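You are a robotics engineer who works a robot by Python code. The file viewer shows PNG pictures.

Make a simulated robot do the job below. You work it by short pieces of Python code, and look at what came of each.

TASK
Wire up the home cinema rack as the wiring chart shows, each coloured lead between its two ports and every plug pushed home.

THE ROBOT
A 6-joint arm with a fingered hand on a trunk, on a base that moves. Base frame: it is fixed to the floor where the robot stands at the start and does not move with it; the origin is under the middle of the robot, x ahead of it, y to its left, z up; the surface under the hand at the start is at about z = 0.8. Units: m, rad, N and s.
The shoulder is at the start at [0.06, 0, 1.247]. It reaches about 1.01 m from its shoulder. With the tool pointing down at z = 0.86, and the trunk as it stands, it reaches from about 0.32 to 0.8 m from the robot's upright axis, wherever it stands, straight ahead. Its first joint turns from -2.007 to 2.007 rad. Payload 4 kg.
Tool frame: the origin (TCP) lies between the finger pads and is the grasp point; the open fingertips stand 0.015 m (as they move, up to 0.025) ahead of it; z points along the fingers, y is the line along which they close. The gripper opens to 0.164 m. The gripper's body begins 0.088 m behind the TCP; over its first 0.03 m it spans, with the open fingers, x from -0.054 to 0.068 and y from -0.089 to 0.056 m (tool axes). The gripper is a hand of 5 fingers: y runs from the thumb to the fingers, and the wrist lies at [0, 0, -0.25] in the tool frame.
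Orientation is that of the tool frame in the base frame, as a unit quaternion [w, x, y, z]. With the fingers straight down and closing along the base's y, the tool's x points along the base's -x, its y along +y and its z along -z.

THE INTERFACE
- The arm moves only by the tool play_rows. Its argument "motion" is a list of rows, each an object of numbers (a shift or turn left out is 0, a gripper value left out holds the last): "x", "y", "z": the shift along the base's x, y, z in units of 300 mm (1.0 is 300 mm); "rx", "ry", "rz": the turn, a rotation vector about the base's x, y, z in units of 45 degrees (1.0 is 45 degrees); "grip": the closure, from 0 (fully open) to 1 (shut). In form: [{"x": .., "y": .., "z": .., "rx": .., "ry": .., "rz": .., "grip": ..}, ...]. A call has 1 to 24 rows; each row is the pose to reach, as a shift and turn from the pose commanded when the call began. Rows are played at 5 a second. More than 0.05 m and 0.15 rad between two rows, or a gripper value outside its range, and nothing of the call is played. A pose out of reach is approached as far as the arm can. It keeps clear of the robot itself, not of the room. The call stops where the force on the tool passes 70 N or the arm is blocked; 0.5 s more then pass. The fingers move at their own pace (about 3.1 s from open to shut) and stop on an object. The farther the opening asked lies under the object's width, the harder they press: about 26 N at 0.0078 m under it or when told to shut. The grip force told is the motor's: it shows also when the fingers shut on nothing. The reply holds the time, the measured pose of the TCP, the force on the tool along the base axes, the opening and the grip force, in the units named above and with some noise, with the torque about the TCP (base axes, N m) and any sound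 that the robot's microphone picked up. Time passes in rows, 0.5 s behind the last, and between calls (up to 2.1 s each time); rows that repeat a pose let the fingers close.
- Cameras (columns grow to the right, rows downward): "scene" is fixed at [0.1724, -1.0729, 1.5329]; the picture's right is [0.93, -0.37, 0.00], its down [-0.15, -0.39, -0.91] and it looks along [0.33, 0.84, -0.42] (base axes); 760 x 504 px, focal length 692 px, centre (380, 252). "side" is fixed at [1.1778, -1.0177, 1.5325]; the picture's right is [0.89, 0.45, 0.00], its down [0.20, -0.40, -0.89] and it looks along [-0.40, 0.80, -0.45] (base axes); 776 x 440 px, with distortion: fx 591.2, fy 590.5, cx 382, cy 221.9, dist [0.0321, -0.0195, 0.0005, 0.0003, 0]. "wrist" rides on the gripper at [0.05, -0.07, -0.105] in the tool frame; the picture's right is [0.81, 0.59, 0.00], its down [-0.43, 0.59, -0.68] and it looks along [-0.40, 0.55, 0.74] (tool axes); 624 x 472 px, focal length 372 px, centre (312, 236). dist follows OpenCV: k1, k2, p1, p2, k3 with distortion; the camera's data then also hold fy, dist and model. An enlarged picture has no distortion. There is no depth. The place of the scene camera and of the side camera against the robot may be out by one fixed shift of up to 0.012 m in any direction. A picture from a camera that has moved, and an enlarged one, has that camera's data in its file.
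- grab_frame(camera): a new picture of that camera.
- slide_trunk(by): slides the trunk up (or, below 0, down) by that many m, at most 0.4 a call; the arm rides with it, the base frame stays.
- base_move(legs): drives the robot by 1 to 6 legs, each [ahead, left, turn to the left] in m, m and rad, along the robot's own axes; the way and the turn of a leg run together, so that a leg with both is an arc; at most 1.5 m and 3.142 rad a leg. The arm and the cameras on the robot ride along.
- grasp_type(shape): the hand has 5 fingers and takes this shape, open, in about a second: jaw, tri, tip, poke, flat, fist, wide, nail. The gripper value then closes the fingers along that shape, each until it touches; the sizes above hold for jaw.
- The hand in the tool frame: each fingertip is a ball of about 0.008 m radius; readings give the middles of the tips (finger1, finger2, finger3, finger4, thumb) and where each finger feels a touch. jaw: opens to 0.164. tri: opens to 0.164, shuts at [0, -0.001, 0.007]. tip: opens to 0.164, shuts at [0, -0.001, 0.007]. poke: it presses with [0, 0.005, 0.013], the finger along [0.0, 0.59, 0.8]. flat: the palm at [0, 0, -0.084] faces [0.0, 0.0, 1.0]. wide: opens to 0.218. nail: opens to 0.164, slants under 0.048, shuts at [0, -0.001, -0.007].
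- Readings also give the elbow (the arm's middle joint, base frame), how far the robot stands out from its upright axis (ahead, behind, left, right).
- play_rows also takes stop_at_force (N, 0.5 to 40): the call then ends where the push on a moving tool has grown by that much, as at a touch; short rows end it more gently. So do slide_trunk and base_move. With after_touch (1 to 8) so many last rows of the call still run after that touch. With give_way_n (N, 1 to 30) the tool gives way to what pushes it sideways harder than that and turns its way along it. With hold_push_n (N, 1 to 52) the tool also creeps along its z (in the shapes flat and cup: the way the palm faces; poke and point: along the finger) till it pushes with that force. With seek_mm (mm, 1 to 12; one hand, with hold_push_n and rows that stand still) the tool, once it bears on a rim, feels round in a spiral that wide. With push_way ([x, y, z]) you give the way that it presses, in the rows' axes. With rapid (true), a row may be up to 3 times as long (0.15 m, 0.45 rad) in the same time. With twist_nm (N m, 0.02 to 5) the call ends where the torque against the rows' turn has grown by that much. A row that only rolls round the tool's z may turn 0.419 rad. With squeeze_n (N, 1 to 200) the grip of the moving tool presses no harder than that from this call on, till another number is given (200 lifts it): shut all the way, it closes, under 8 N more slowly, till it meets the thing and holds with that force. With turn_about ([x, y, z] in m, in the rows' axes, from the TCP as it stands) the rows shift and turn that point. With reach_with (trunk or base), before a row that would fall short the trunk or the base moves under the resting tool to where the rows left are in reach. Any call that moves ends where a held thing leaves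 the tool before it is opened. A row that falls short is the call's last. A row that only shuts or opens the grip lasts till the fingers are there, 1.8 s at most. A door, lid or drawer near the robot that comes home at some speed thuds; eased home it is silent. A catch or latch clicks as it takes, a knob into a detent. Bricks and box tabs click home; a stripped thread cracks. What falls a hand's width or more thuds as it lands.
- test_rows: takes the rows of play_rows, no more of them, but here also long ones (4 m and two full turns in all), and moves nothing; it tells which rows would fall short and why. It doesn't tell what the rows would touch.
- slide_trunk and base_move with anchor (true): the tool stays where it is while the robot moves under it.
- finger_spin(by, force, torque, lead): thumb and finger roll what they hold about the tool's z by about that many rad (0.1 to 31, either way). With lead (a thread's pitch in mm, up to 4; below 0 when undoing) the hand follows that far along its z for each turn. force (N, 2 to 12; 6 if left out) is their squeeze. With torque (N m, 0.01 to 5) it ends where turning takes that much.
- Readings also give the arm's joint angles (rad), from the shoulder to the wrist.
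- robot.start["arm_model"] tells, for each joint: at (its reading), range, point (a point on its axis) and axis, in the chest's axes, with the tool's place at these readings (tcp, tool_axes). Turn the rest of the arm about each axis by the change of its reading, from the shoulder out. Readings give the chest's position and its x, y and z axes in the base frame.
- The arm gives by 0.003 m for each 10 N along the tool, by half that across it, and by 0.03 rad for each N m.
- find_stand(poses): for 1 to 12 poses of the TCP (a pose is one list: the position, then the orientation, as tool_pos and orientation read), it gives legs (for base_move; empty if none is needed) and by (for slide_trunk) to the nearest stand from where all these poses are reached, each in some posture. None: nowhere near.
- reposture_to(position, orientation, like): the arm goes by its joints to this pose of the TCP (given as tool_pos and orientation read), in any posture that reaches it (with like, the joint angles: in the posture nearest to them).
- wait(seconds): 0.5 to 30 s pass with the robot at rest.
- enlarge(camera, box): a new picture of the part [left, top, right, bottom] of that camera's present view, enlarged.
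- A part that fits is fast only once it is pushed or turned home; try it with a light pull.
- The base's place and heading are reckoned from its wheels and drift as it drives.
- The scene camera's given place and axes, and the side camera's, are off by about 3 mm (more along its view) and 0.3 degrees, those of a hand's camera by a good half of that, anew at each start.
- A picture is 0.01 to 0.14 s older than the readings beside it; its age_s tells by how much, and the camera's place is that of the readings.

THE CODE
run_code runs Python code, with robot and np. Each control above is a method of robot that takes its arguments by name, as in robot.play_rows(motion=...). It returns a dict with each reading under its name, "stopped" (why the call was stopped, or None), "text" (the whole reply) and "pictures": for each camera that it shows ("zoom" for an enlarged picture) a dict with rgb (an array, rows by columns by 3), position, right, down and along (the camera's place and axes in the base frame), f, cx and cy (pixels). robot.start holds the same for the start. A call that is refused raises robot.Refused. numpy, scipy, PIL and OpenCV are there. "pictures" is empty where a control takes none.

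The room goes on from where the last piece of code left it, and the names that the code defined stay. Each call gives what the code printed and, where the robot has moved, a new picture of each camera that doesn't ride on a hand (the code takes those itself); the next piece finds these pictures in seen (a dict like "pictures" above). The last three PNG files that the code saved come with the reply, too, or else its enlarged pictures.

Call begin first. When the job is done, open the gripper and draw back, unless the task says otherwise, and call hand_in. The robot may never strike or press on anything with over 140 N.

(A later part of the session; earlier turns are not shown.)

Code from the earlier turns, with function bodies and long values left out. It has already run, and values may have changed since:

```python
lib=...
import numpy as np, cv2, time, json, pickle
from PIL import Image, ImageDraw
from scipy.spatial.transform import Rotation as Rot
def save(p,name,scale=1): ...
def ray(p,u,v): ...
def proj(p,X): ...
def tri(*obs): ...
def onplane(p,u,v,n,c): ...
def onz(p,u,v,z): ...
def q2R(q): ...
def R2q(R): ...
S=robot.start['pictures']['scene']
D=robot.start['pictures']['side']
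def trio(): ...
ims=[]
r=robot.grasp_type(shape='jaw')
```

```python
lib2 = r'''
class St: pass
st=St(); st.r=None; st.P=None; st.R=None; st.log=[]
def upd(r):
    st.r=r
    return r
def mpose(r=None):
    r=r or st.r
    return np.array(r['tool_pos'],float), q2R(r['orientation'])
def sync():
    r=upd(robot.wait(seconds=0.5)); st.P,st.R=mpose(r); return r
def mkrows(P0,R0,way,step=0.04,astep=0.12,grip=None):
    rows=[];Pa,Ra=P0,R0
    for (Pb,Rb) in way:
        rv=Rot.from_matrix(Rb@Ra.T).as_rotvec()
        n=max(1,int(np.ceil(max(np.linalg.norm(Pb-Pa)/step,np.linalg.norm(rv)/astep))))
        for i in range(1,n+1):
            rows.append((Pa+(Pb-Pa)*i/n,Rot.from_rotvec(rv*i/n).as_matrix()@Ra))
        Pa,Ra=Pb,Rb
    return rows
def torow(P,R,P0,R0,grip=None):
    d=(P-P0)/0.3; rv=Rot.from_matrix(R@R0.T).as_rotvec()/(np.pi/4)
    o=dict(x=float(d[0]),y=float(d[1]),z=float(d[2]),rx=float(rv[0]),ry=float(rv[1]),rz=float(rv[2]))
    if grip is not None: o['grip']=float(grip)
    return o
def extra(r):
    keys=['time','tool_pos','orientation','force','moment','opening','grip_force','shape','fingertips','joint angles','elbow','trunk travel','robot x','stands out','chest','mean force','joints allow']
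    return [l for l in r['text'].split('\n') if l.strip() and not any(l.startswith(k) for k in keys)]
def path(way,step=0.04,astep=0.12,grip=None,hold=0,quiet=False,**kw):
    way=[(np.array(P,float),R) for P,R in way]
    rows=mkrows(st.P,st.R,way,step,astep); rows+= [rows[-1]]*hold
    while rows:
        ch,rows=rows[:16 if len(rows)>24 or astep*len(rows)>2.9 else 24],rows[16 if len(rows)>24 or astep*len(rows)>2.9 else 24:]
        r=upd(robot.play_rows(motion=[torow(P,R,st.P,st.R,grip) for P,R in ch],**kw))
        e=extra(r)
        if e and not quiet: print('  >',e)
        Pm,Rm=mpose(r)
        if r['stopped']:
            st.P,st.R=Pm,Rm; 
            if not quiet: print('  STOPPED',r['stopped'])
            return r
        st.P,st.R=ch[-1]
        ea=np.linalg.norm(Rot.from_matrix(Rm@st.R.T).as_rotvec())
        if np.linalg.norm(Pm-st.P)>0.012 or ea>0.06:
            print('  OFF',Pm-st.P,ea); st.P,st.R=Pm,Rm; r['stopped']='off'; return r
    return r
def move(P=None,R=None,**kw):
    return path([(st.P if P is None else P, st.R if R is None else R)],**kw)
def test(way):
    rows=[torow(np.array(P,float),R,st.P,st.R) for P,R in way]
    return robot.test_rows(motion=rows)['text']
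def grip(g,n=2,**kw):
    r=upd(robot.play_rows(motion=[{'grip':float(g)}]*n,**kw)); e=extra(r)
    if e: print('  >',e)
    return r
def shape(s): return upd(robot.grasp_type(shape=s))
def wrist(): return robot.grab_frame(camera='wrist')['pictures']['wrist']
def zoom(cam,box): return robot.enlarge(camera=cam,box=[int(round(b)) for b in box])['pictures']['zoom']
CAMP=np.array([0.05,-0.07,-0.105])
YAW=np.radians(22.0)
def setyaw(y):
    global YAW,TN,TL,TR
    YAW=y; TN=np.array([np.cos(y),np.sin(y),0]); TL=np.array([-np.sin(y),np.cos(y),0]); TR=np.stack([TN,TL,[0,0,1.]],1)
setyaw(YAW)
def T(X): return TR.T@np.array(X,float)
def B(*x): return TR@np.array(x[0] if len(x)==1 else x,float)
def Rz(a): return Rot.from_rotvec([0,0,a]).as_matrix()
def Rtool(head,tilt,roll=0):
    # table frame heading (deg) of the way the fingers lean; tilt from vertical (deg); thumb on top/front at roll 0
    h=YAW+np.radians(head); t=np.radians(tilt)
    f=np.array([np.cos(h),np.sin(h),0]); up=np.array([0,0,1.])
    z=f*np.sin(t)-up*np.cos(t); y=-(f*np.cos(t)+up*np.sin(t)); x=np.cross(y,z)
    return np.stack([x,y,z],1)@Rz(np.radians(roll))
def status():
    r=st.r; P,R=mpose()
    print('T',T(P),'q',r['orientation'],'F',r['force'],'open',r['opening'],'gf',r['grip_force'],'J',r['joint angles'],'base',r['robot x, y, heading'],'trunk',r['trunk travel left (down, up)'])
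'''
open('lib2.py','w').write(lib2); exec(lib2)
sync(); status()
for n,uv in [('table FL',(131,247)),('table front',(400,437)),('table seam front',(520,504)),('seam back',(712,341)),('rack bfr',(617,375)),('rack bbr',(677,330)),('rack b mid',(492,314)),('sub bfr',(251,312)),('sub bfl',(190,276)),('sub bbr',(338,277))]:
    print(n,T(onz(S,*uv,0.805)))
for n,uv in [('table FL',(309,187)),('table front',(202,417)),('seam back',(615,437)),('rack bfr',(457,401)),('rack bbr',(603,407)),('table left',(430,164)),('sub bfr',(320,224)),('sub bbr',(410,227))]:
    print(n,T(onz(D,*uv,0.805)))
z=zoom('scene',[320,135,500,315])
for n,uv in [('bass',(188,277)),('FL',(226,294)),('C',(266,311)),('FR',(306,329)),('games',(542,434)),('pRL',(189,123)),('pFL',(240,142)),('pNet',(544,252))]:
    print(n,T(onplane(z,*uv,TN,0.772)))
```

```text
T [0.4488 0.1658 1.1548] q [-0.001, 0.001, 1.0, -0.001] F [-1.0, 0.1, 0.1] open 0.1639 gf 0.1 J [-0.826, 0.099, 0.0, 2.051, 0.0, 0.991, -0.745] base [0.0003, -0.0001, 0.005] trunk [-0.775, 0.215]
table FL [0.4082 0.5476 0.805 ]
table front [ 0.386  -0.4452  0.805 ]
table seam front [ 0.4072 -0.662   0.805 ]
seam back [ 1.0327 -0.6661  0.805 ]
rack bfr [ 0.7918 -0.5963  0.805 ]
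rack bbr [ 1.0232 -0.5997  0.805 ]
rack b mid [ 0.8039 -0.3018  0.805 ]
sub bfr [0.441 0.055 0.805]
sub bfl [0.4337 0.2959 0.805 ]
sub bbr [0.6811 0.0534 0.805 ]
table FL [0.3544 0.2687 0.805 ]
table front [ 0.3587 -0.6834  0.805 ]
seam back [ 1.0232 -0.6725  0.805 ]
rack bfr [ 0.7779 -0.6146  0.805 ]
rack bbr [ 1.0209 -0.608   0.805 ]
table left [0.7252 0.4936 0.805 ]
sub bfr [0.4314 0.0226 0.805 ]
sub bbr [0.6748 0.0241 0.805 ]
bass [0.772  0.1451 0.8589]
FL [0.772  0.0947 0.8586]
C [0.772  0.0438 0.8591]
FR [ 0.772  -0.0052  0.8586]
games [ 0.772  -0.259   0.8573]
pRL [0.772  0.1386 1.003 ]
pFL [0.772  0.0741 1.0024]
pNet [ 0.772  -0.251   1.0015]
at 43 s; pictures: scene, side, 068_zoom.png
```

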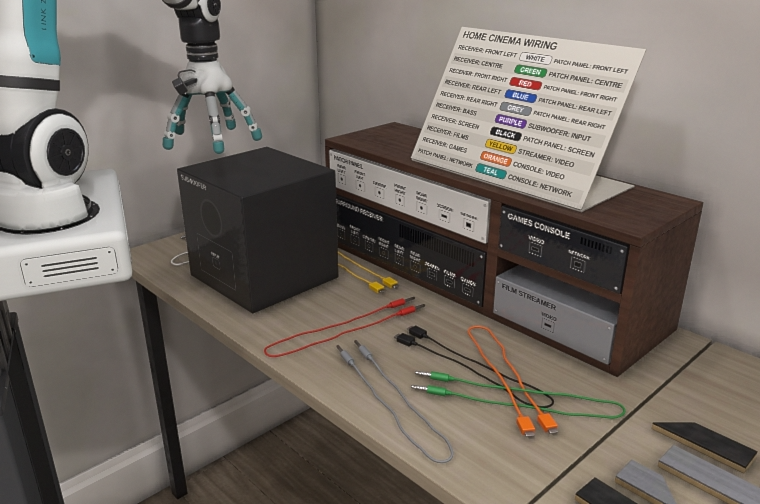

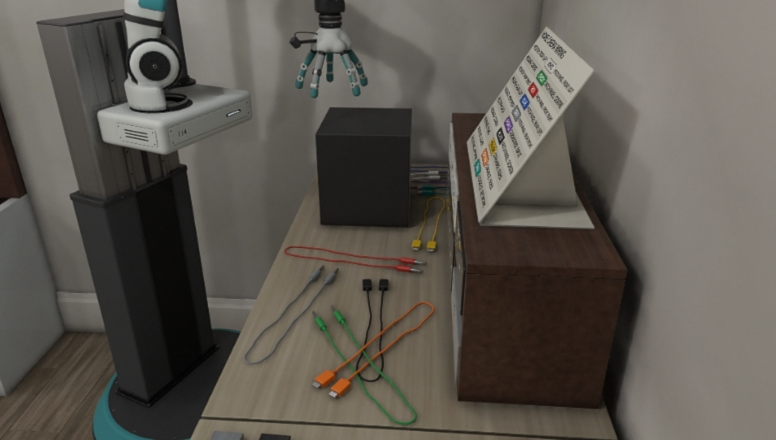

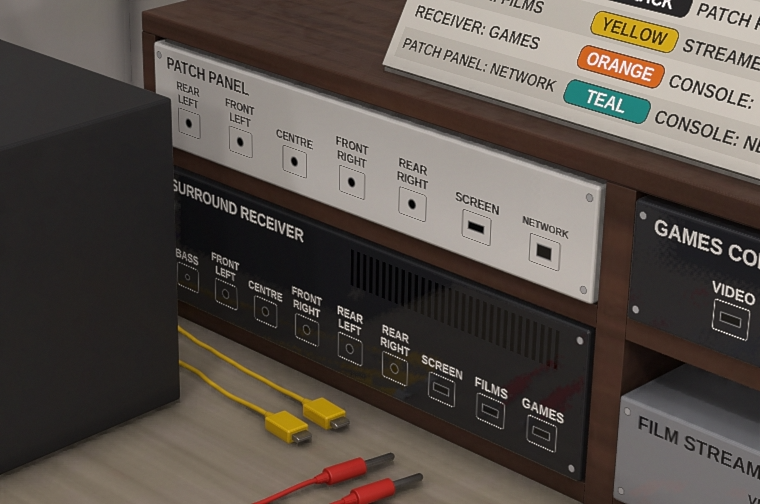

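```python
CAMR=np.array([[0.8097,0.5868,0.0],[-0.432,0.5955,-0.6773],[-0.3973,0.5487,0.7356]]).T
def camtool(C,target,rolldeg=0,up=None):
    # tool pose that puts the wrist camera at C looking at target (table frame)
    a=B(np.array(target)-np.array(C)); a/=np.linalg.norm(a)
    u=np.array([0,0,1.]) if up is None else B(up)
    rt=np.cross(a,u); rt/=np.linalg.norm(rt); dn=np.cross(a,rt)
    Rc=np.stack([rt,dn,a],1)@Rz(np.radians(rolldeg))
    U,_,V=np.linalg.svd(Rc@CAMR.T); R=U@V
    return B(C)-R@CAMP,R
shape('wide')
r=move(B(0.47,0.22,1.27)); status()
w0=wrist(); save(w0,'a.png',1.5)
print(T(w0['position']),T(w0['along']),T(w0['down']))
```

```text
T [0.4692 0.2168 1.2688] q [0.0, 0.001, 1.0, -0.002] F [0.2, -0.3, -0.2] open 0.218 gf 0.0 J [-0.906, 0.106, 0.0, 1.74, 0.0, 1.295, -0.663] base [0.0003, -0.0001, 0.005] trunk [-0.775, 0.215]
[0.3977 0.172  1.3748] [ 0.5724  0.3576 -0.7378] [0.6257 0.3911 0.6749]
at 46 s; pictures: scene, side, a.png
```

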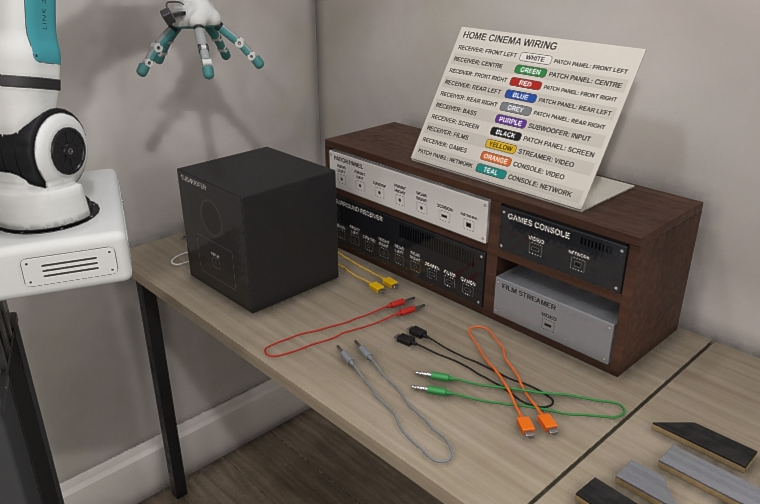

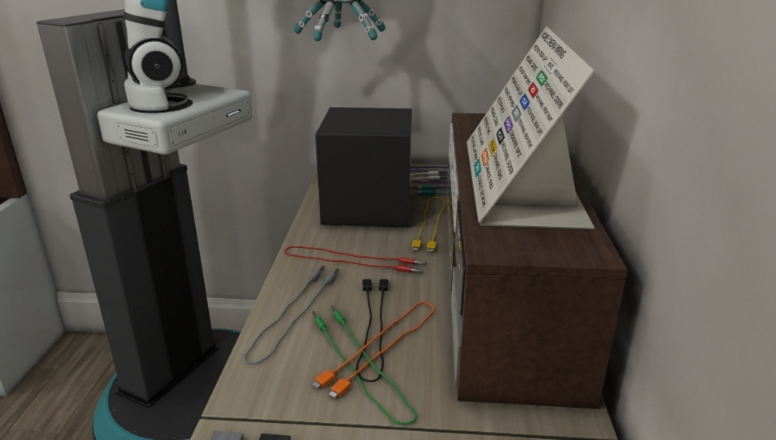

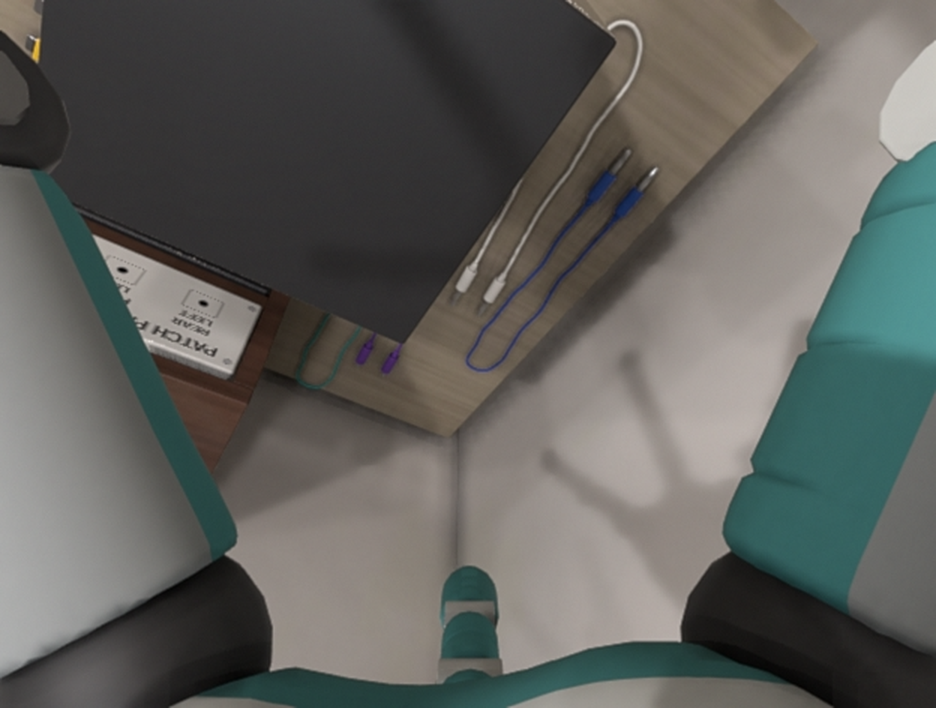

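```python
for n,uv in [('FL',(817,43)),('BL',(452,437)),('blue1',(628,150)),('blue2',(655,168)),('white1',(466,277)),('white2',(495,289)),('purple1',(366,351)),('purple2',(391,362)),('teal loop',(315,388)),('white loop',(622,22)),('blue loop',(480,371))]:
    print(n,T(onz(w0,uv[0]/1.5,uv[1]/1.5,0.805)))
print('wall corner',tri((w0,458/1.5,500/1.5),(w0,458/1.5,500/1.5)) if 0 else '')
# wall corner as intersection of two vertical planes
def vline(p,u,v):
    o,d=ray(p,u,v); return T(o)[:2],T(d)[:2]
def isect(a,b):
    t=np.linalg.solve(np.stack([a[1],-b[1]],1),b[0]-a[0]); return a[0]+t[0]*a[1]
print(isect(vline(w0,458/1.5,500/1.5),vline(S,319,60)), isect(vline(w0,458/1.5,500/1.5),vline(D,543,10)))
r=upd(robot.slide_trunk(by=0.15)); sync(); status()
```

```text
FL [0.3424 0.5147 0.805 ]
BL [1.0063 0.5219 0.805 ]
blue1 [0.5085 0.4369 0.805 ]
blue2 [0.5078 0.4746 0.805 ]
white1 [0.7323 0.378  0.805 ]
white2 [0.7284 0.4184 0.805 ]
purple1 [0.9095 0.326  0.805 ]
purple2 [0.9099 0.3646 0.805 ]
teal loop [1.016  0.2936 0.805 ]
white loop [0.4245 0.3514 0.805 ]
blue loop [0.8585 0.48   0.805 ]
wall corner 
[1.057  0.5652] [1.0505 0.5613]
T [0.4692 0.218  1.4204] q [-0.001, 0.001, 1.0, -0.001] F [0.2, -0.1, 0.8] open 0.218 gf 0.1 J [-0.906, 0.106, 0.0, 1.74, 0.0, 1.295, -0.665] base [0.0003, -0.0001, 0.005] trunk [-0.925, 0.065]
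at 49 s; pictures: scene, side
```

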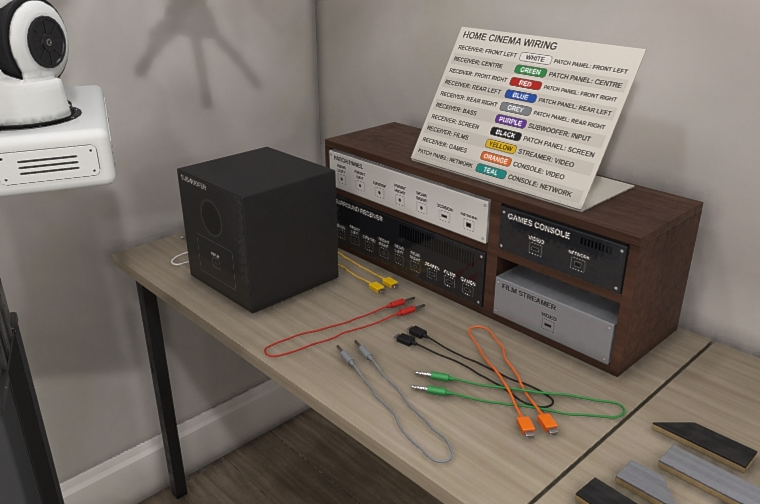

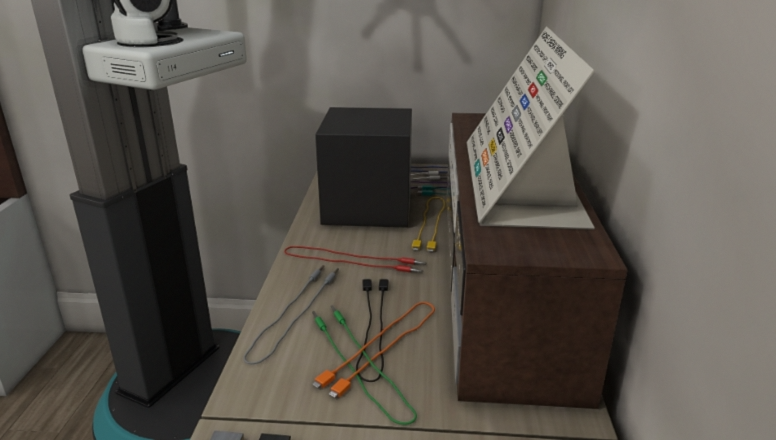

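```python
P,R=camtool([0.68,0.33,1.40],[0.72,0.33,0.8],up=[1,0,0]); print(T(P),T(R[:,2]),T(R[:,1]))
print(test([(P,R)]))
r=move(P,R); status()
w1=wrist(); save(w1,'a.png',1.5)
```

```text
[0.6968 0.3294 1.2653] [ 0.7248  0.0002 -0.689 ] [-0.5578 -0.5868 -0.587 ]
every row is in reach
fingertips at the last pose, as now bent (base frame): [[0.603, 0.524, 1.341], [0.535, 0.45, 1.246], [0.441, 0.532, 1.187], [0.451, 0.657, 1.245], [0.55, 0.65, 1.342]]
T [0.697  0.3281 1.2657] q [-0.242, 0.885, -0.254, 0.308] F [-0.2, 0.6, 0.7] open 0.218 gf 0.1 J [-1.031, 0.616, 0.0, 1.63, -1.182, 0.487, -2.152] base [0.0003, -0.0001, 0.005] trunk [-0.925, 0.065]
at 54 s; pictures: scene, side, a.png
```

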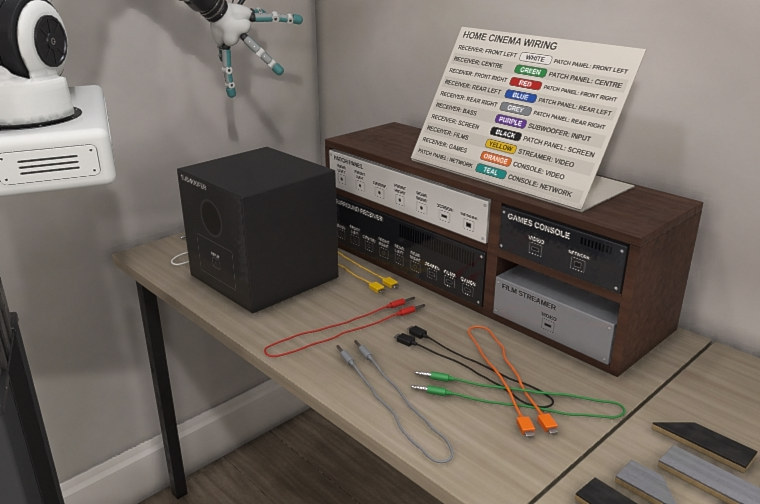

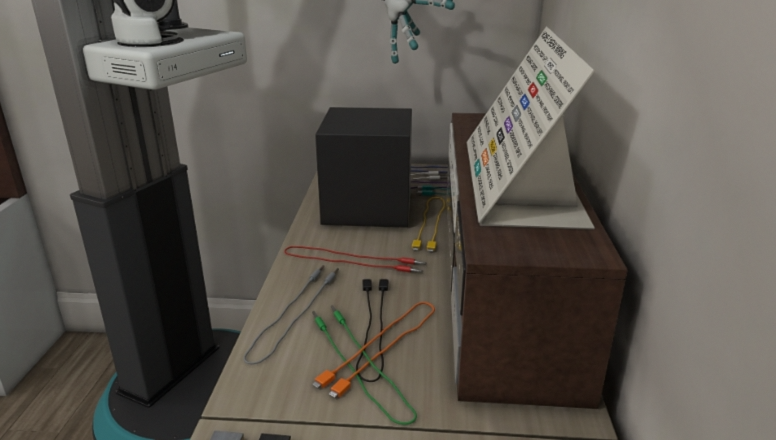

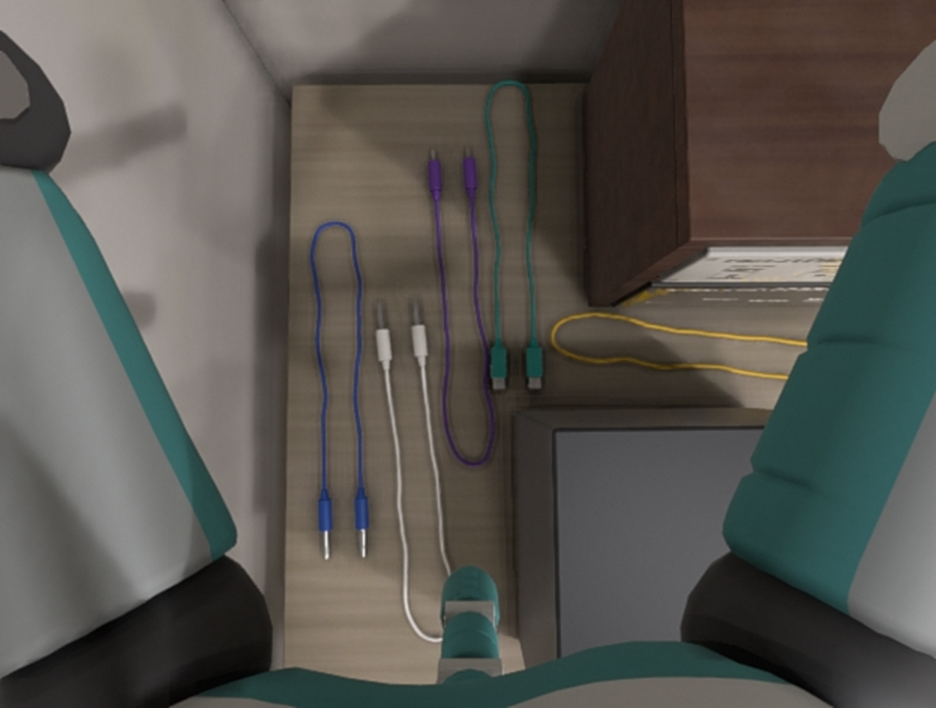

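```python
lib3 = r'''
AM=robot.start['arm_model']
A_at=np.array(AM['at']);A_pt=np.array(AM['point']);A_ax=np.array(AM['axis']);A_rng=np.array(AM['range'])
A_tcp=np.array(AM['tcp']);A_R=np.array(AM['tool_axes']).T
U_,_,V_=np.linalg.svd(A_R);A_R=U_@V_
JI=[0,1,3,4,5,6]
def fk(q,chest=None):
    R=np.eye(3);t=np.zeros(3);pts=[];axs=[]
    for i in JI:
        ax=A_ax[i]/np.linalg.norm(A_ax[i]); pts.append(R@A_pt[i]+t); axs.append(R@ax)
        Ri=Rot.from_rotvec(ax*(q[i]-A_at[i])).as_matrix(); ti=A_pt[i]-Ri@A_pt[i]
        t=R@ti+t; R=R@Ri
    cp,cR=chest or getchest()
    return cp+cR@(R@A_tcp+t), cR@R@A_R, [cp+cR@p for p in pts], [cR@a for a in axs]
def getchest():
    return np.array(st.r['chest position']),np.array(st.r['chest axes']).T
def ik(P,R,q0=None,chest=None,it=60):
    q=np.array(st.r['joint angles'] if q0 is None else q0,float); chest=chest or getchest()
    for k in range(it):
        p,r,pts,axs=fk(q,chest)
        e=np.r_[P-p,0.3*Rot.from_matrix(R@r.T).as_rotvec()]
        if np.linalg.norm(e)<1e-5: break
        J=np.stack([np.r_[np.cross(a,p-o),0.3*a] for o,a in zip(pts,axs)],1)
        dq=J.T@np.linalg.solve(J@J.T+1e-5*np.eye(6),e)
        m=np.abs(dq).max()
        if m>0.3: dq*=0.3/m
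        q[JI]+=dq
    return q,np.linalg.norm(e)
def margin(q): return float(min(np.min(q[JI]-A_rng[JI,0]),np.min(A_rng[JI,1]-q[JI])))
def wrap(a): return (a+np.pi)%(2*np.pi)-np.pi
def iks(P,R,chest=None):
    q,e=ik(P,R,chest=chest)
    if e>1e-3: q,e=ik(P,R,[-0.4,0.6,0,1.7,0.5,0.7,0],chest=chest)
    if e>1e-3: return []
    q2=q.copy(); q2[4]+=np.pi;q2[5]*=-1;q2[6]+=np.pi
    out=[]
    for x in (q,q2):
        x[4]=wrap(x[4]);x[6]=wrap(x[6]); out.append((round(margin(x),2),x.round(2)))
    return sorted(out,key=lambda a:-a[0])
def chestat(n,l,head,z):
    return B(n,l,z),Rz(YAW+np.radians(head))
def trace(way,q0=None,chest=None,P0=None,R0=None):
    rows=mkrows(st.P if P0 is None else P0,st.R if R0 is None else R0,[(np.array(p),r) for p,r in way],0.02,0.06)
    q=np.array(st.r['joint angles'] if q0 is None else q0,float);mm=9;mj=0;me=0
    for P,R in rows:
        q2,e=ik(P,R,q,chest); mj=max(mj,np.abs(q2-q).max());mm=min(mm,margin(q2));me=max(me,e);q=q2
    return dict(q=q.round(2),margin=round(mm,2),maxstep=round(mj,2),err=round(me,4))
'''
open('lib3.py','w').write(lib3); exec(lib3)
p,r_,pts,_=fk(st.r['joint angles']); print(p-mpose()[0], Rot.from_matrix(r_@mpose()[1].T).as_rotvec())
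P,R=camtool([0.55,-0.05,1.35],[0.60,-0.05,0.8],up=[1,0,0]); print(T(P),trace([(P,R)]))
P2,R2=camtool([0.52,-0.35,1.25],[0.60,-0.38,0.8],up=[1,0,0]); print(T(P2),trace([(P,R),(P2,R2)]))
for z in [1.1,1.25,1.4]:
  for n0 in [0,-0.1]:
    for pt in [(0.75,-0.1,0.87),(0.75,-0.1,1.01),(0.55,-0.1,0.82)]:
        print(z,n0,pt,iks(B(pt),Rtool(0,58),chestat(n0,-0.1,0,z))[:1], iks(B(pt),Rtool(0,0),chestat(n0,-0.1,0,z))[:1])
```

```text
[-0.0013 -0.0022  0.0013] [ 0.0013 -0.0029  0.0013]
[ 0.5701 -0.0506  1.2158] {'q': array([-0.29,  0.24,  0.  ,  2.46, -3.32,  0.39, -0.52]), 'margin': -0.46, 'maxstep': np.float64(0.13), 'err': np.float64(0.0)}
[ 0.5514 -0.3594  1.1183] {'q': array([ 0.45,  0.73,  0.  ,  2.05, -4.2 ,  0.7 , -0.31]), 'margin': -1.34, 'maxstep': np.float64(0.13), 'err': np.float64(0.0)}
1.1 0 (0.75, -0.1, 0.87) [(-0.13, array([-0.  ,  0.71,  0.  ,  1.96,  0.01, -0.54,  3.13]))] [(-0.14, array([-0.  ,  0.97,  0.  ,  1.07, -0.  ,  1.1 , -3.14]))]
1.1 0 (0.75, -0.1, 1.01) [(-0.12, array([-0.  ,  0.4 ,  0.  ,  1.99,  0.02, -0.26,  3.12]))] [(-0.14, array([-0.  ,  0.83,  0.  ,  0.95, -0.  ,  1.35, -3.14]))]
1.1 0 (0.55, -0.1, 0.82) [(-0.14, array([-0.01,  0.65,  0.  ,  2.5 ,  0.01, -1.03,  3.14]))] [(-0.13, array([-0.  ,  0.57,  0.  ,  1.95, -0.  ,  0.62, -3.13]))]
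1.1 -0.1 (0.75, -0.1, 0.87) [(-0.13, array([-0.  ,  0.88,  0.  ,  1.59,  0.01, -0.34,  3.13]))] []
1.1 -0.1 (0.75, -0.1, 1.01) [(-0.1, array([-0.  ,  0.63,  0.  ,  1.62,  0.04, -0.11,  3.1 ]))] []
1.1 -0.1 (0.55, -0.1, 0.82) [(-0.14, array([-0.01,  0.72,  0.  ,  2.23,  0.01, -0.81,  3.14]))] [(-0.13, array([-0.  ,  0.78,  0.  ,  1.57, -0.  ,  0.8 , -3.14]))]
1.25 0 (0.75, -0.1, 0.87) [(-0.14, array([-0.  ,  1.09,  0.  ,  1.78,  0.01, -0.73,  3.14]))] [(-0.14, array([-0.  ,  1.23,  0.  ,  1.  , -0.  ,  0.92, -3.14]))]
1.25 0 (0.75, -0.1, 1.01) [(-0.13, array([-0.  ,  0.73,  0.  ,  1.95,  0.01, -0.55,  3.13]))] [(-0.14, array([-0.  ,  0.98,  0.  ,  1.08, -0.  ,  1.09, -3.14]))]
1.25 0 (0.55, -0.1, 0.82) [(-0.14, array([-0.01,  1.17,  0.  ,  2.22,  0.01, -1.26,  3.14]))] [(-0.13, array([-0.  ,  0.93,  0.  ,  1.84, -0.01,  0.38, -3.13]))]
1.25 -0.1 (0.75, -0.1, 0.87) [(-0.13, array([-0.  ,  1.22,  0.  ,  1.4 ,  0.01, -0.49,  3.14]))] []
1.25 -0.1 (0.75, -0.1, 1.01) [(-0.13, array([-0.  ,  0.9 ,  0.  ,  1.58,  0.01, -0.36,  3.13]))] []
1.25 -0.1 (0.55, -0.1, 0.82) [(-0.14, array([-0.  ,  1.16,  0.  ,  1.98,  0.01, -1.01,  3.14]))] [(-0.13, array([-0.  ,  1.08,  0.  ,  1.46, -0.  ,  0.6 , -3.14]))]
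1.4 0 (0.75, -0.1, 0.87) [(-0.14, array([-0.  ,  1.49,  0.  ,  1.44,  0.01, -0.8 ,  3.14]))] [(-0.14, array([-0.  ,  1.63,  0.  ,  0.61, -0.  ,  0.9 , -3.14]))]
1.4 0 (0.75, -0.1, 1.01) [(-0.14, array([-0.  ,  1.11,  0.  ,  1.76,  0.01, -0.74,  3.14]))] [(-0.14, array([-0.  ,  1.25,  0.  ,  0.98, -0.  ,  0.91, -3.14]))]
1.4 0 (0.55, -0.1, 0.82) [(-0.14, array([-0.01,  1.6 ,  0.  ,  1.82,  0.01, -1.29,  3.14]))] [(-0.13, array([-0.  ,  1.32,  0.  ,  1.57, -0.01,  0.25, -3.13]))]
1.4 -0.1 (0.75, -0.1, 0.87) [(-0.13, array([-0.  ,  1.64,  0.  ,  1.  ,  0.01, -0.51,  3.14]))] []
1.4 -0.1 (0.75, -0.1, 1.01) [(-0.13, array([-0.  ,  1.25,  0.  ,  1.38,  0.01, -0.5 ,  3.14]))] []
1.4 -0.1 (0.55, -0.1, 0.82) [(-0.14, array([-0.  ,  1.58,  0.  ,  1.59,  0.  , -1.04,  3.14]))] [(-0.13, array([-0.  ,  1.46,  0.  ,  1.16, -0.  ,  0.52, -3.14]))]
at 54 s; pictures: none, as the robot has not moved
```

```python
def bestcam(C,tg,ups=range(0,360,30),verbose=False):
    out=[]
    for a in ups:
        P,R=camtool(C,tg,up=[np.cos(np.radians(a)),np.sin(np.radians(a)),0])
        t=trace([(P,R)]); t['up']=a
        if verbose: print(t)
        if t['err']<1e-3 and t['maxstep']<0.35: out.append((t['margin'],a,P,R,t))
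    out.sort(key=lambda x:-x[0]); return out
o=bestcam([0.56,-0.1,1.33],[0.60,-0.1,0.8],verbose=True)
```

```text
{'q': array([-0.15,  0.32,  0.  ,  2.4 , -3.56,  0.42, -0.39]), 'margin': -0.7, 'maxstep': np.float64(0.13), 'err': np.float64(0.0), 'up': 0}
{'q': array([ 0.03,  0.4 ,  0.  ,  2.26, -4.58,  0.61,  0.01]), 'margin': -1.72, 'maxstep': np.float64(0.28), 'err': np.float64(0.0), 'up': 30}
{'q': array([ 0.1 ,  0.53,  0.  ,  2.  , -5.16,  0.9 ,  0.1 ]), 'margin': -2.3, 'maxstep': np.float64(0.51), 'err': np.float64(0.0), 'up': 60}
{'q': array([ 0.06,  0.68,  0.  ,  1.71, -5.53,  1.19,  0.02]), 'margin': -2.67, 'maxstep': np.float64(0.76), 'err': np.float64(0.0), 'up': 90}
{'q': array([-0.02,  0.82,  0.  ,  1.44, -5.81,  1.45, -0.16]), 'margin': -2.95, 'maxstep': np.float64(0.83), 'err': np.float64(0.0), 'up': 120}
{'q': array([-0.14,  0.91,  0.  ,  1.25, -6.08,  1.63, -0.42]), 'margin': -3.22, 'maxstep': np.float64(1.16), 'err': np.float64(0.0), 'up': 150}
{'q': array([-0.27,  0.93,  0.  ,  1.21, -6.36,  1.66, -0.73]), 'margin': -3.49, 'maxstep': np.float64(1.34), 'err': np.float64(0.0), 'up': 180}
{'q': array([-0.39,  0.86,  0.  ,  1.35, -0.34,  1.53, -1.01]), 'margin': -0.12, 'maxstep': np.float64(0.06), 'err': np.float64(0.0), 'up': 210}
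{'q': array([-0.49,  0.73,  0.  ,  1.6 , -0.61,  1.29, -1.22]), 'margin': 0.12, 'maxstep': np.float64(0.07), 'err': np.float64(0.0), 'up': 240}
{'q': array([-0.55,  0.58,  0.  ,  1.89, -0.94,  1.  , -1.34]), 'margin': 0.41, 'maxstep': np.float64(0.07), 'err': np.float64(0.0), 'up': 270}
{'q': array([-0.53,  0.44,  0.  ,  2.17, -1.42,  0.7 , -1.33]), 'margin': 0.4, 'maxstep': np.float64(0.08), 'err': np.float64(0.0), 'up': 300}
{'q': array([-0.39,  0.34,  0.  ,  2.36, -2.26,  0.46, -1.04]), 'margin': 0.2, 'maxstep': np.float64(0.07), 'err': np.float64(0.0), 'up': 330}
at 54 s; pictures: none, as the robot has not moved
```

```python
P,R=camtool([0.56,-0.1,1.33],[0.60,-0.1,0.8],up=[0,-1,0]); r=move(P,R); status()
w2=wrist(); save(w2,'a.png',1.5)
P,R=camtool([0.53,-0.38,1.22],[0.57,-0.40,0.8],up=[0,-1,0]); print(trace([(P,R)])); r=move(P,R); status()
w3=wrist(); save(w3,'b.png',1.5)
```

```text
T [ 0.5708 -0.1081  1.194 ] q [-0.01, -0.441, 0.821, -0.362] F [-0.5, 0.1, 0.7] open 0.218 gf 0.0 J [-0.545, 0.572, 0.0, 1.899, -0.932, 0.995, -1.349] base [0.0003, -0.0001, 0.005] trunk [-0.925, 0.065]
{'q': array([ 0.01,  0.84,  0.  ,  1.83, -1.54,  0.68, -1.18]), 'margin': 0.44, 'maxstep': np.float64(0.04), 'err': np.float64(0.0)}
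T [ 0.5424 -0.3968  1.0838] q [-0.003, -0.432, 0.815, -0.387] F [-1.0, -0.3, 0.0] open 0.218 gf 0.1 J [0.014, 0.84, 0.0, 1.831, -1.545, 0.679, -1.183] base [0.0003, -0.0001, 0.005] trunk [-0.925, 0.065]
at 59 s; pictures: scene, side, a.png, b.png
```

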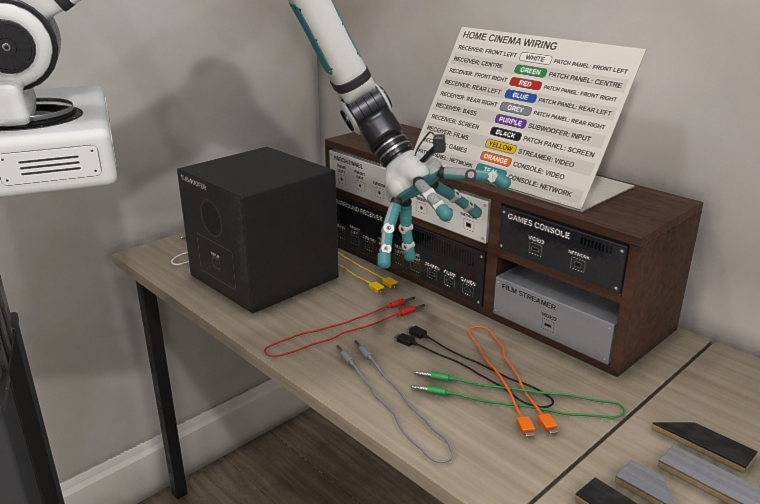

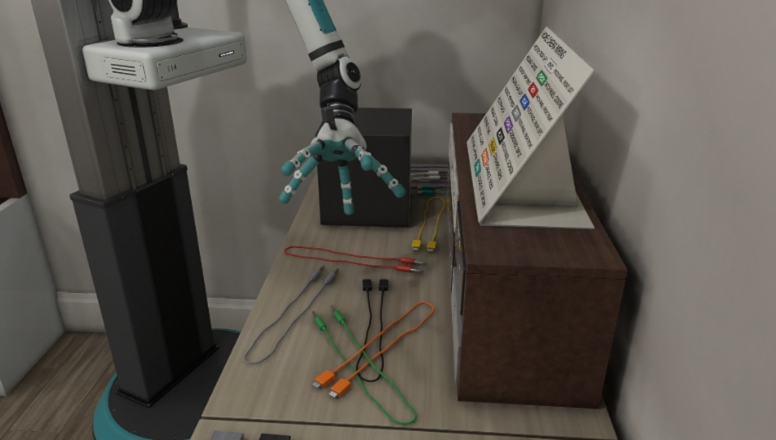

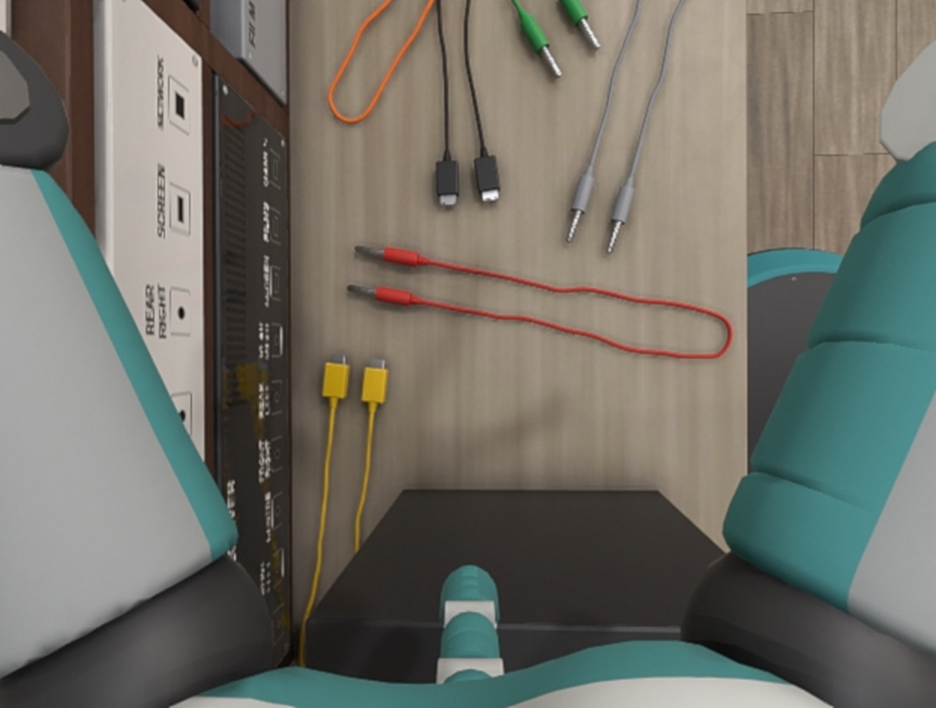

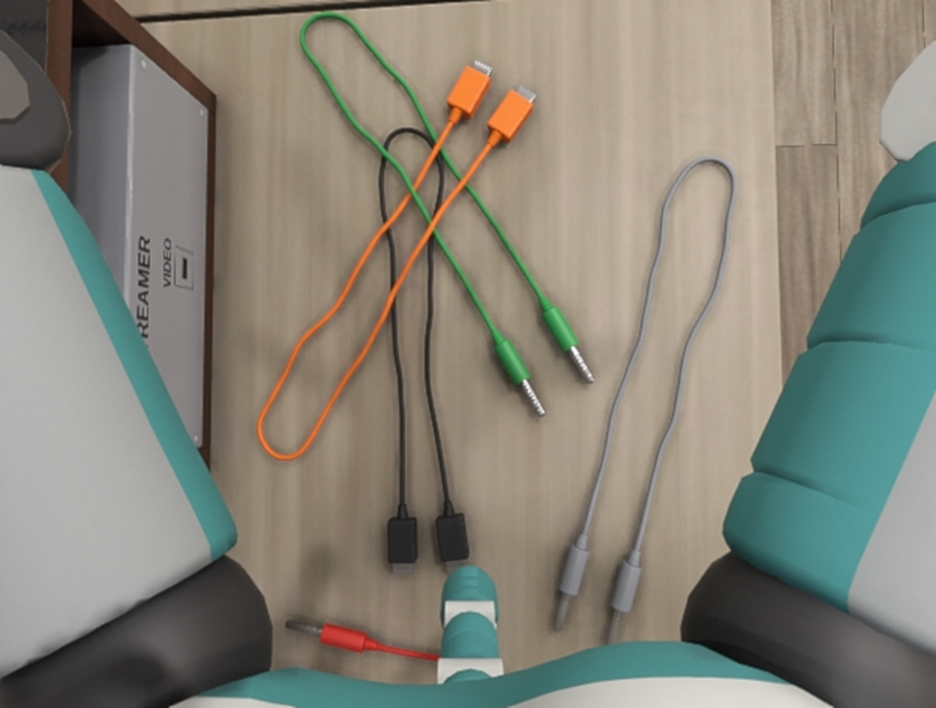

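```python
z1=zoom('wrist',[280,25,385,104]); save(z1,'a.png',1.5)
z2=zoom('wrist',[310,195,415,285]); save(z2,'b.png',1.5)
z3=zoom('wrist',[240,320,440,440]); save(z3,'c.png',1.5)
for n,a,b in [('green tip',(558,76),(541,414)),('green2',(597,47),(590,381)),('grey',(568,240),(557,628)),('red',(356,249),(286,625))]:
    X,e=tri((w2,a[0]/1.5,a[1]/1.5),(w3,b[0]/1.5,b[1]/1.5)); print(n,T(X),e)
for uv in [(747,10),(747,450)]: print(T(onz(w2,uv[0]/1.5,uv[1]/1.5,0.803)))
for uv in [(771,10),(778,300)]: print(T(onz(w3,uv[0]/1.5,uv[1]/1.5,0.803)))
for uv in [(293,90),(285,680)]: print(T(onz(w1,uv[0]/1.5,uv[1]/1.5,0.803)))
```

```text
green tip [ 0.5144 -0.3569  0.8059] [0.0004, 0.0004]
green2 [ 0.4792 -0.3811  0.8082] [0.0004, 0.0004]
grey [ 0.5045 -0.2048  0.807 ] [0.0002, 0.0002]
red [ 0.7041 -0.199   0.8078] [0.0004, 0.0004]
[ 0.3435 -0.4123  0.803 ]
[ 0.3424 -0.012   0.803 ]
[ 0.346  -0.6526  0.803 ]
[ 0.3462 -0.439   0.803 ]
[1.0072 0.5225 0.803 ]
[0.3793 0.5177 0.803 ]
at 59 s; pictures: a.png, b.png, c.png
```

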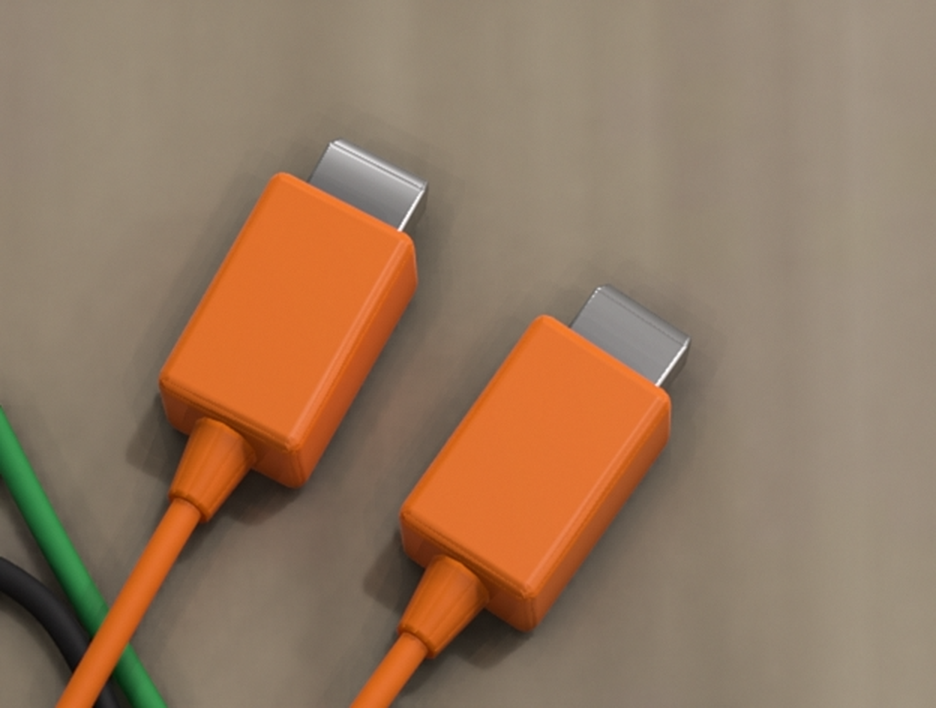

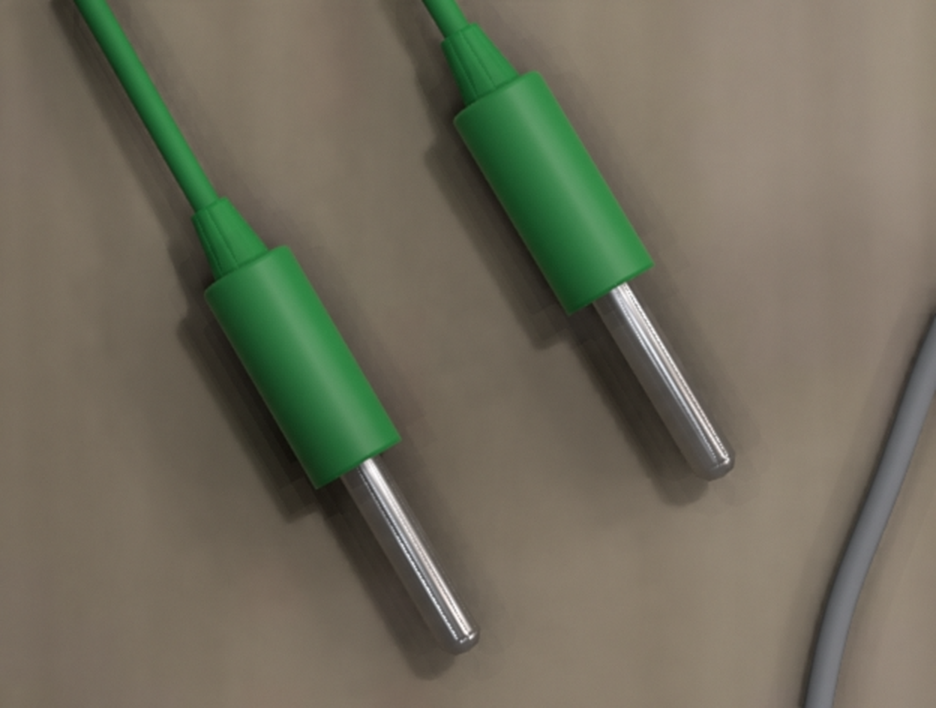

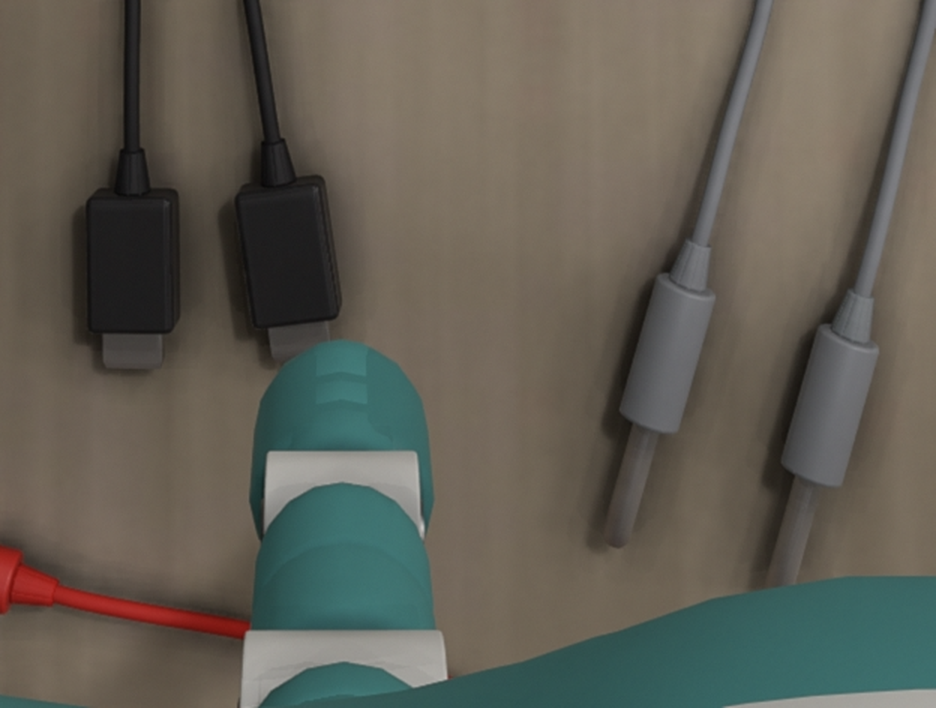

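```python
def pt(p,uv,z,s=1.5): return T(onz(p,uv[0]/s,uv[1]/s,z))
a=[pt(z2,uv,0.807) for uv in [(206,294),(290,248),(316,489),(401,440),(466,653),(341,476),(381,457),(207,203),(195,210),(222,197)]]
print('dia',np.linalg.norm(a[0]-a[1]),np.linalg.norm(a[2]-a[3]),'len',np.linalg.norm(a[0]-a[2]),'pin',np.linalg.norm((a[2]+a[3])/2-a[4]),'pin dia',np.linalg.norm(a[5]-a[6]),'relief',np.linalg.norm(a[7]-(a[0]+a[1])/2))
a=[pt(z1,uv,0.812) for uv in [(158,385),(295,455),(276,170),(411,236)]]
print('hdmi w',np.linalg.norm(a[0]-a[1]),'len',np.linalg.norm(a[0]-a[2]))
a=[pt(z1,uv,0.808) for uv in [(333,139),(428,183)]]; print('tongue w',np.linalg.norm(a[0]-a[1]))
# look at panels
for C,tg in [([0.45,-0.1,1.02],[0.775,-0.1,0.92]),([0.45,-0.3,1.02],[0.775,-0.3,0.92])]:
    for rl in range(0,360,45):
        P,R=camtool(C,tg,rolldeg=rl); print(rl,T(P),T(R[:,2]),trace([(P,R)]))
```

```text
dia 0.013449200336342807 0.013688509108182558 len 0.03140226964468914 pin 0.03001543096988162 pin dia 0.006174683576558799 relief 0.011225792505251568
hdmi w 0.01996827220961285 len 0.030926425156715363
tongue w 0.013683313894861906
0 [ 0.5818 -0.1006  0.9876] [0.9023 0.0002 0.4311] {'q': array([-0.13,  1.78,  0.  ,  1.53, -3.42,  2.17, -0.68]), 'margin': -0.76, 'maxstep': np.float64(0.13), 'err': np.float64(0.0)}
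45 [ 0.581  -0.1059  0.9851] [ 0.844  -0.4788  0.2416] {'q': array([-0.5 ,  1.65,  0.  ,  1.67, -2.47,  1.96,  0.25]), 'margin': -0.54, 'maxstep': np.float64(0.16), 'err': np.float64(0.0)}
90 [ 0.5794 -0.1078  0.9796] [ 0.7032 -0.6774 -0.2161] {'q': array([-0.62,  1.34,  0.  ,  1.89, -2.15,  1.4 ,  0.81]), 'margin': 0.01, 'maxstep': np.float64(0.15), 'err': np.float64(0.0)}
135 [ 0.5778 -0.1051  0.9745] [ 0.5623 -0.4791 -0.674 ] {'q': array([-0.49,  1.03,  0.  ,  2.06, -2.3 ,  0.8 ,  1.3 ]), 'margin': 0.49, 'maxstep': np.float64(0.12), 'err': np.float64(0.0)}
180 [ 0.5772 -0.0994  0.9727] [ 0.5039 -0.0002 -0.8638] {'q': array([-0.2 ,  0.91,  0.  ,  2.08, -3.4 ,  0.38,  2.59]), 'margin': -0.56, 'maxstep': np.float64(1.23), 'err': np.float64(0.0)}
225 [ 0.578  -0.0941  0.9752] [ 0.5622  0.4788 -0.6743] {'q': array([ 0.08,  1.05,  0.  ,  1.94,  1.84,  0.78, -2.41]), 'margin': 0.59, 'maxstep': np.float64(0.1), 'err': np.float64(0.0)}
270 [ 0.5797 -0.0922  0.9807] [ 0.703   0.6774 -0.2166] {'q': array([ 0.22,  1.35,  0.  ,  1.72, -4.52,  1.34, -1.92]), 'margin': -1.66, 'maxstep': np.float64(0.1), 'err': np.float64(0.0)}
315 [ 0.5813 -0.0949  0.9858] [0.8439 0.4791 0.2413] {'q': array([ 0.16,  1.64,  0.  ,  1.55, -4.22,  1.84, -1.44]), 'margin': -1.35, 'maxstep': np.float64(0.11), 'err': np.float64(0.0)}
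0 [ 0.5818 -0.3006  0.9876] [0.9023 0.0002 0.4311] {'q': array([ 0.36,  1.8 ,  0.  ,  1.26, -3.86,  1.95, -0.57]), 'margin': -1.0, 'maxstep': np.float64(0.13), 'err': np.float64(0.0)}
45 [ 0.581  -0.3059  0.9851] [ 0.844  -0.4788  0.2416] {'q': array([ 0.09,  1.65,  0.  ,  1.58, -3.1 ,  1.9 ,  0.15]), 'margin': -0.49, 'maxstep': np.float64(0.15), 'err': np.float64(0.0)}
90 [ 0.5794 -0.3078  0.9796] [ 0.7032 -0.6774 -0.2161] {'q': array([-0.07,  1.34,  0.  ,  1.87, -2.7 ,  1.41,  0.77]), 'margin': 0.0, 'maxstep': np.float64(0.14), 'err': np.float64(0.0)}
135 [ 0.5778 -0.3051  0.9745] [ 0.5623 -0.4791 -0.674 ] {'q': array([ 0.02,  1.05,  0.  ,  1.97, -2.8 ,  0.71,  1.3 ]), 'margin': 0.07, 'maxstep': np.float64(0.13), 'err': np.float64(0.0)}
180 [ 0.5772 -0.2994  0.9727] [ 0.5039 -0.0002 -0.8638] {'q': array([ 0.23,  0.98,  0.  ,  1.83,  1.96,  0.32, -3.14]), 'margin': -0.14, 'maxstep': np.float64(0.29), 'err': np.float64(0.0)}
225 [ 0.578  -0.2941  0.9752] [ 0.5622  0.4788 -0.6743] {'q': array([ 0.41,  1.18,  0.  ,  1.53,  1.26,  0.88, -2.05]), 'margin': 0.53, 'maxstep': np.float64(0.09), 'err': np.float64(0.0)}
270 [ 0.5797 -0.2922  0.9807] [ 0.703   0.6774 -0.2166] {'q': array([ 0.52,  1.49,  0.  ,  1.22, -4.89,  1.41, -1.56]), 'margin': -2.03, 'maxstep': np.float64(0.1), 'err': np.float64(0.0)}
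315 [ 0.5813 -0.2949  0.9858] [0.8439 0.4791 0.2413] {'q': array([ 0.51,  1.74,  0.  ,  1.09, -4.49,  1.75, -1.09]), 'margin': -1.62, 'maxstep': np.float64(0.12), 'err': np.float64(0.0)}
at 59 s; pictures: none, as the robot has not moved
```

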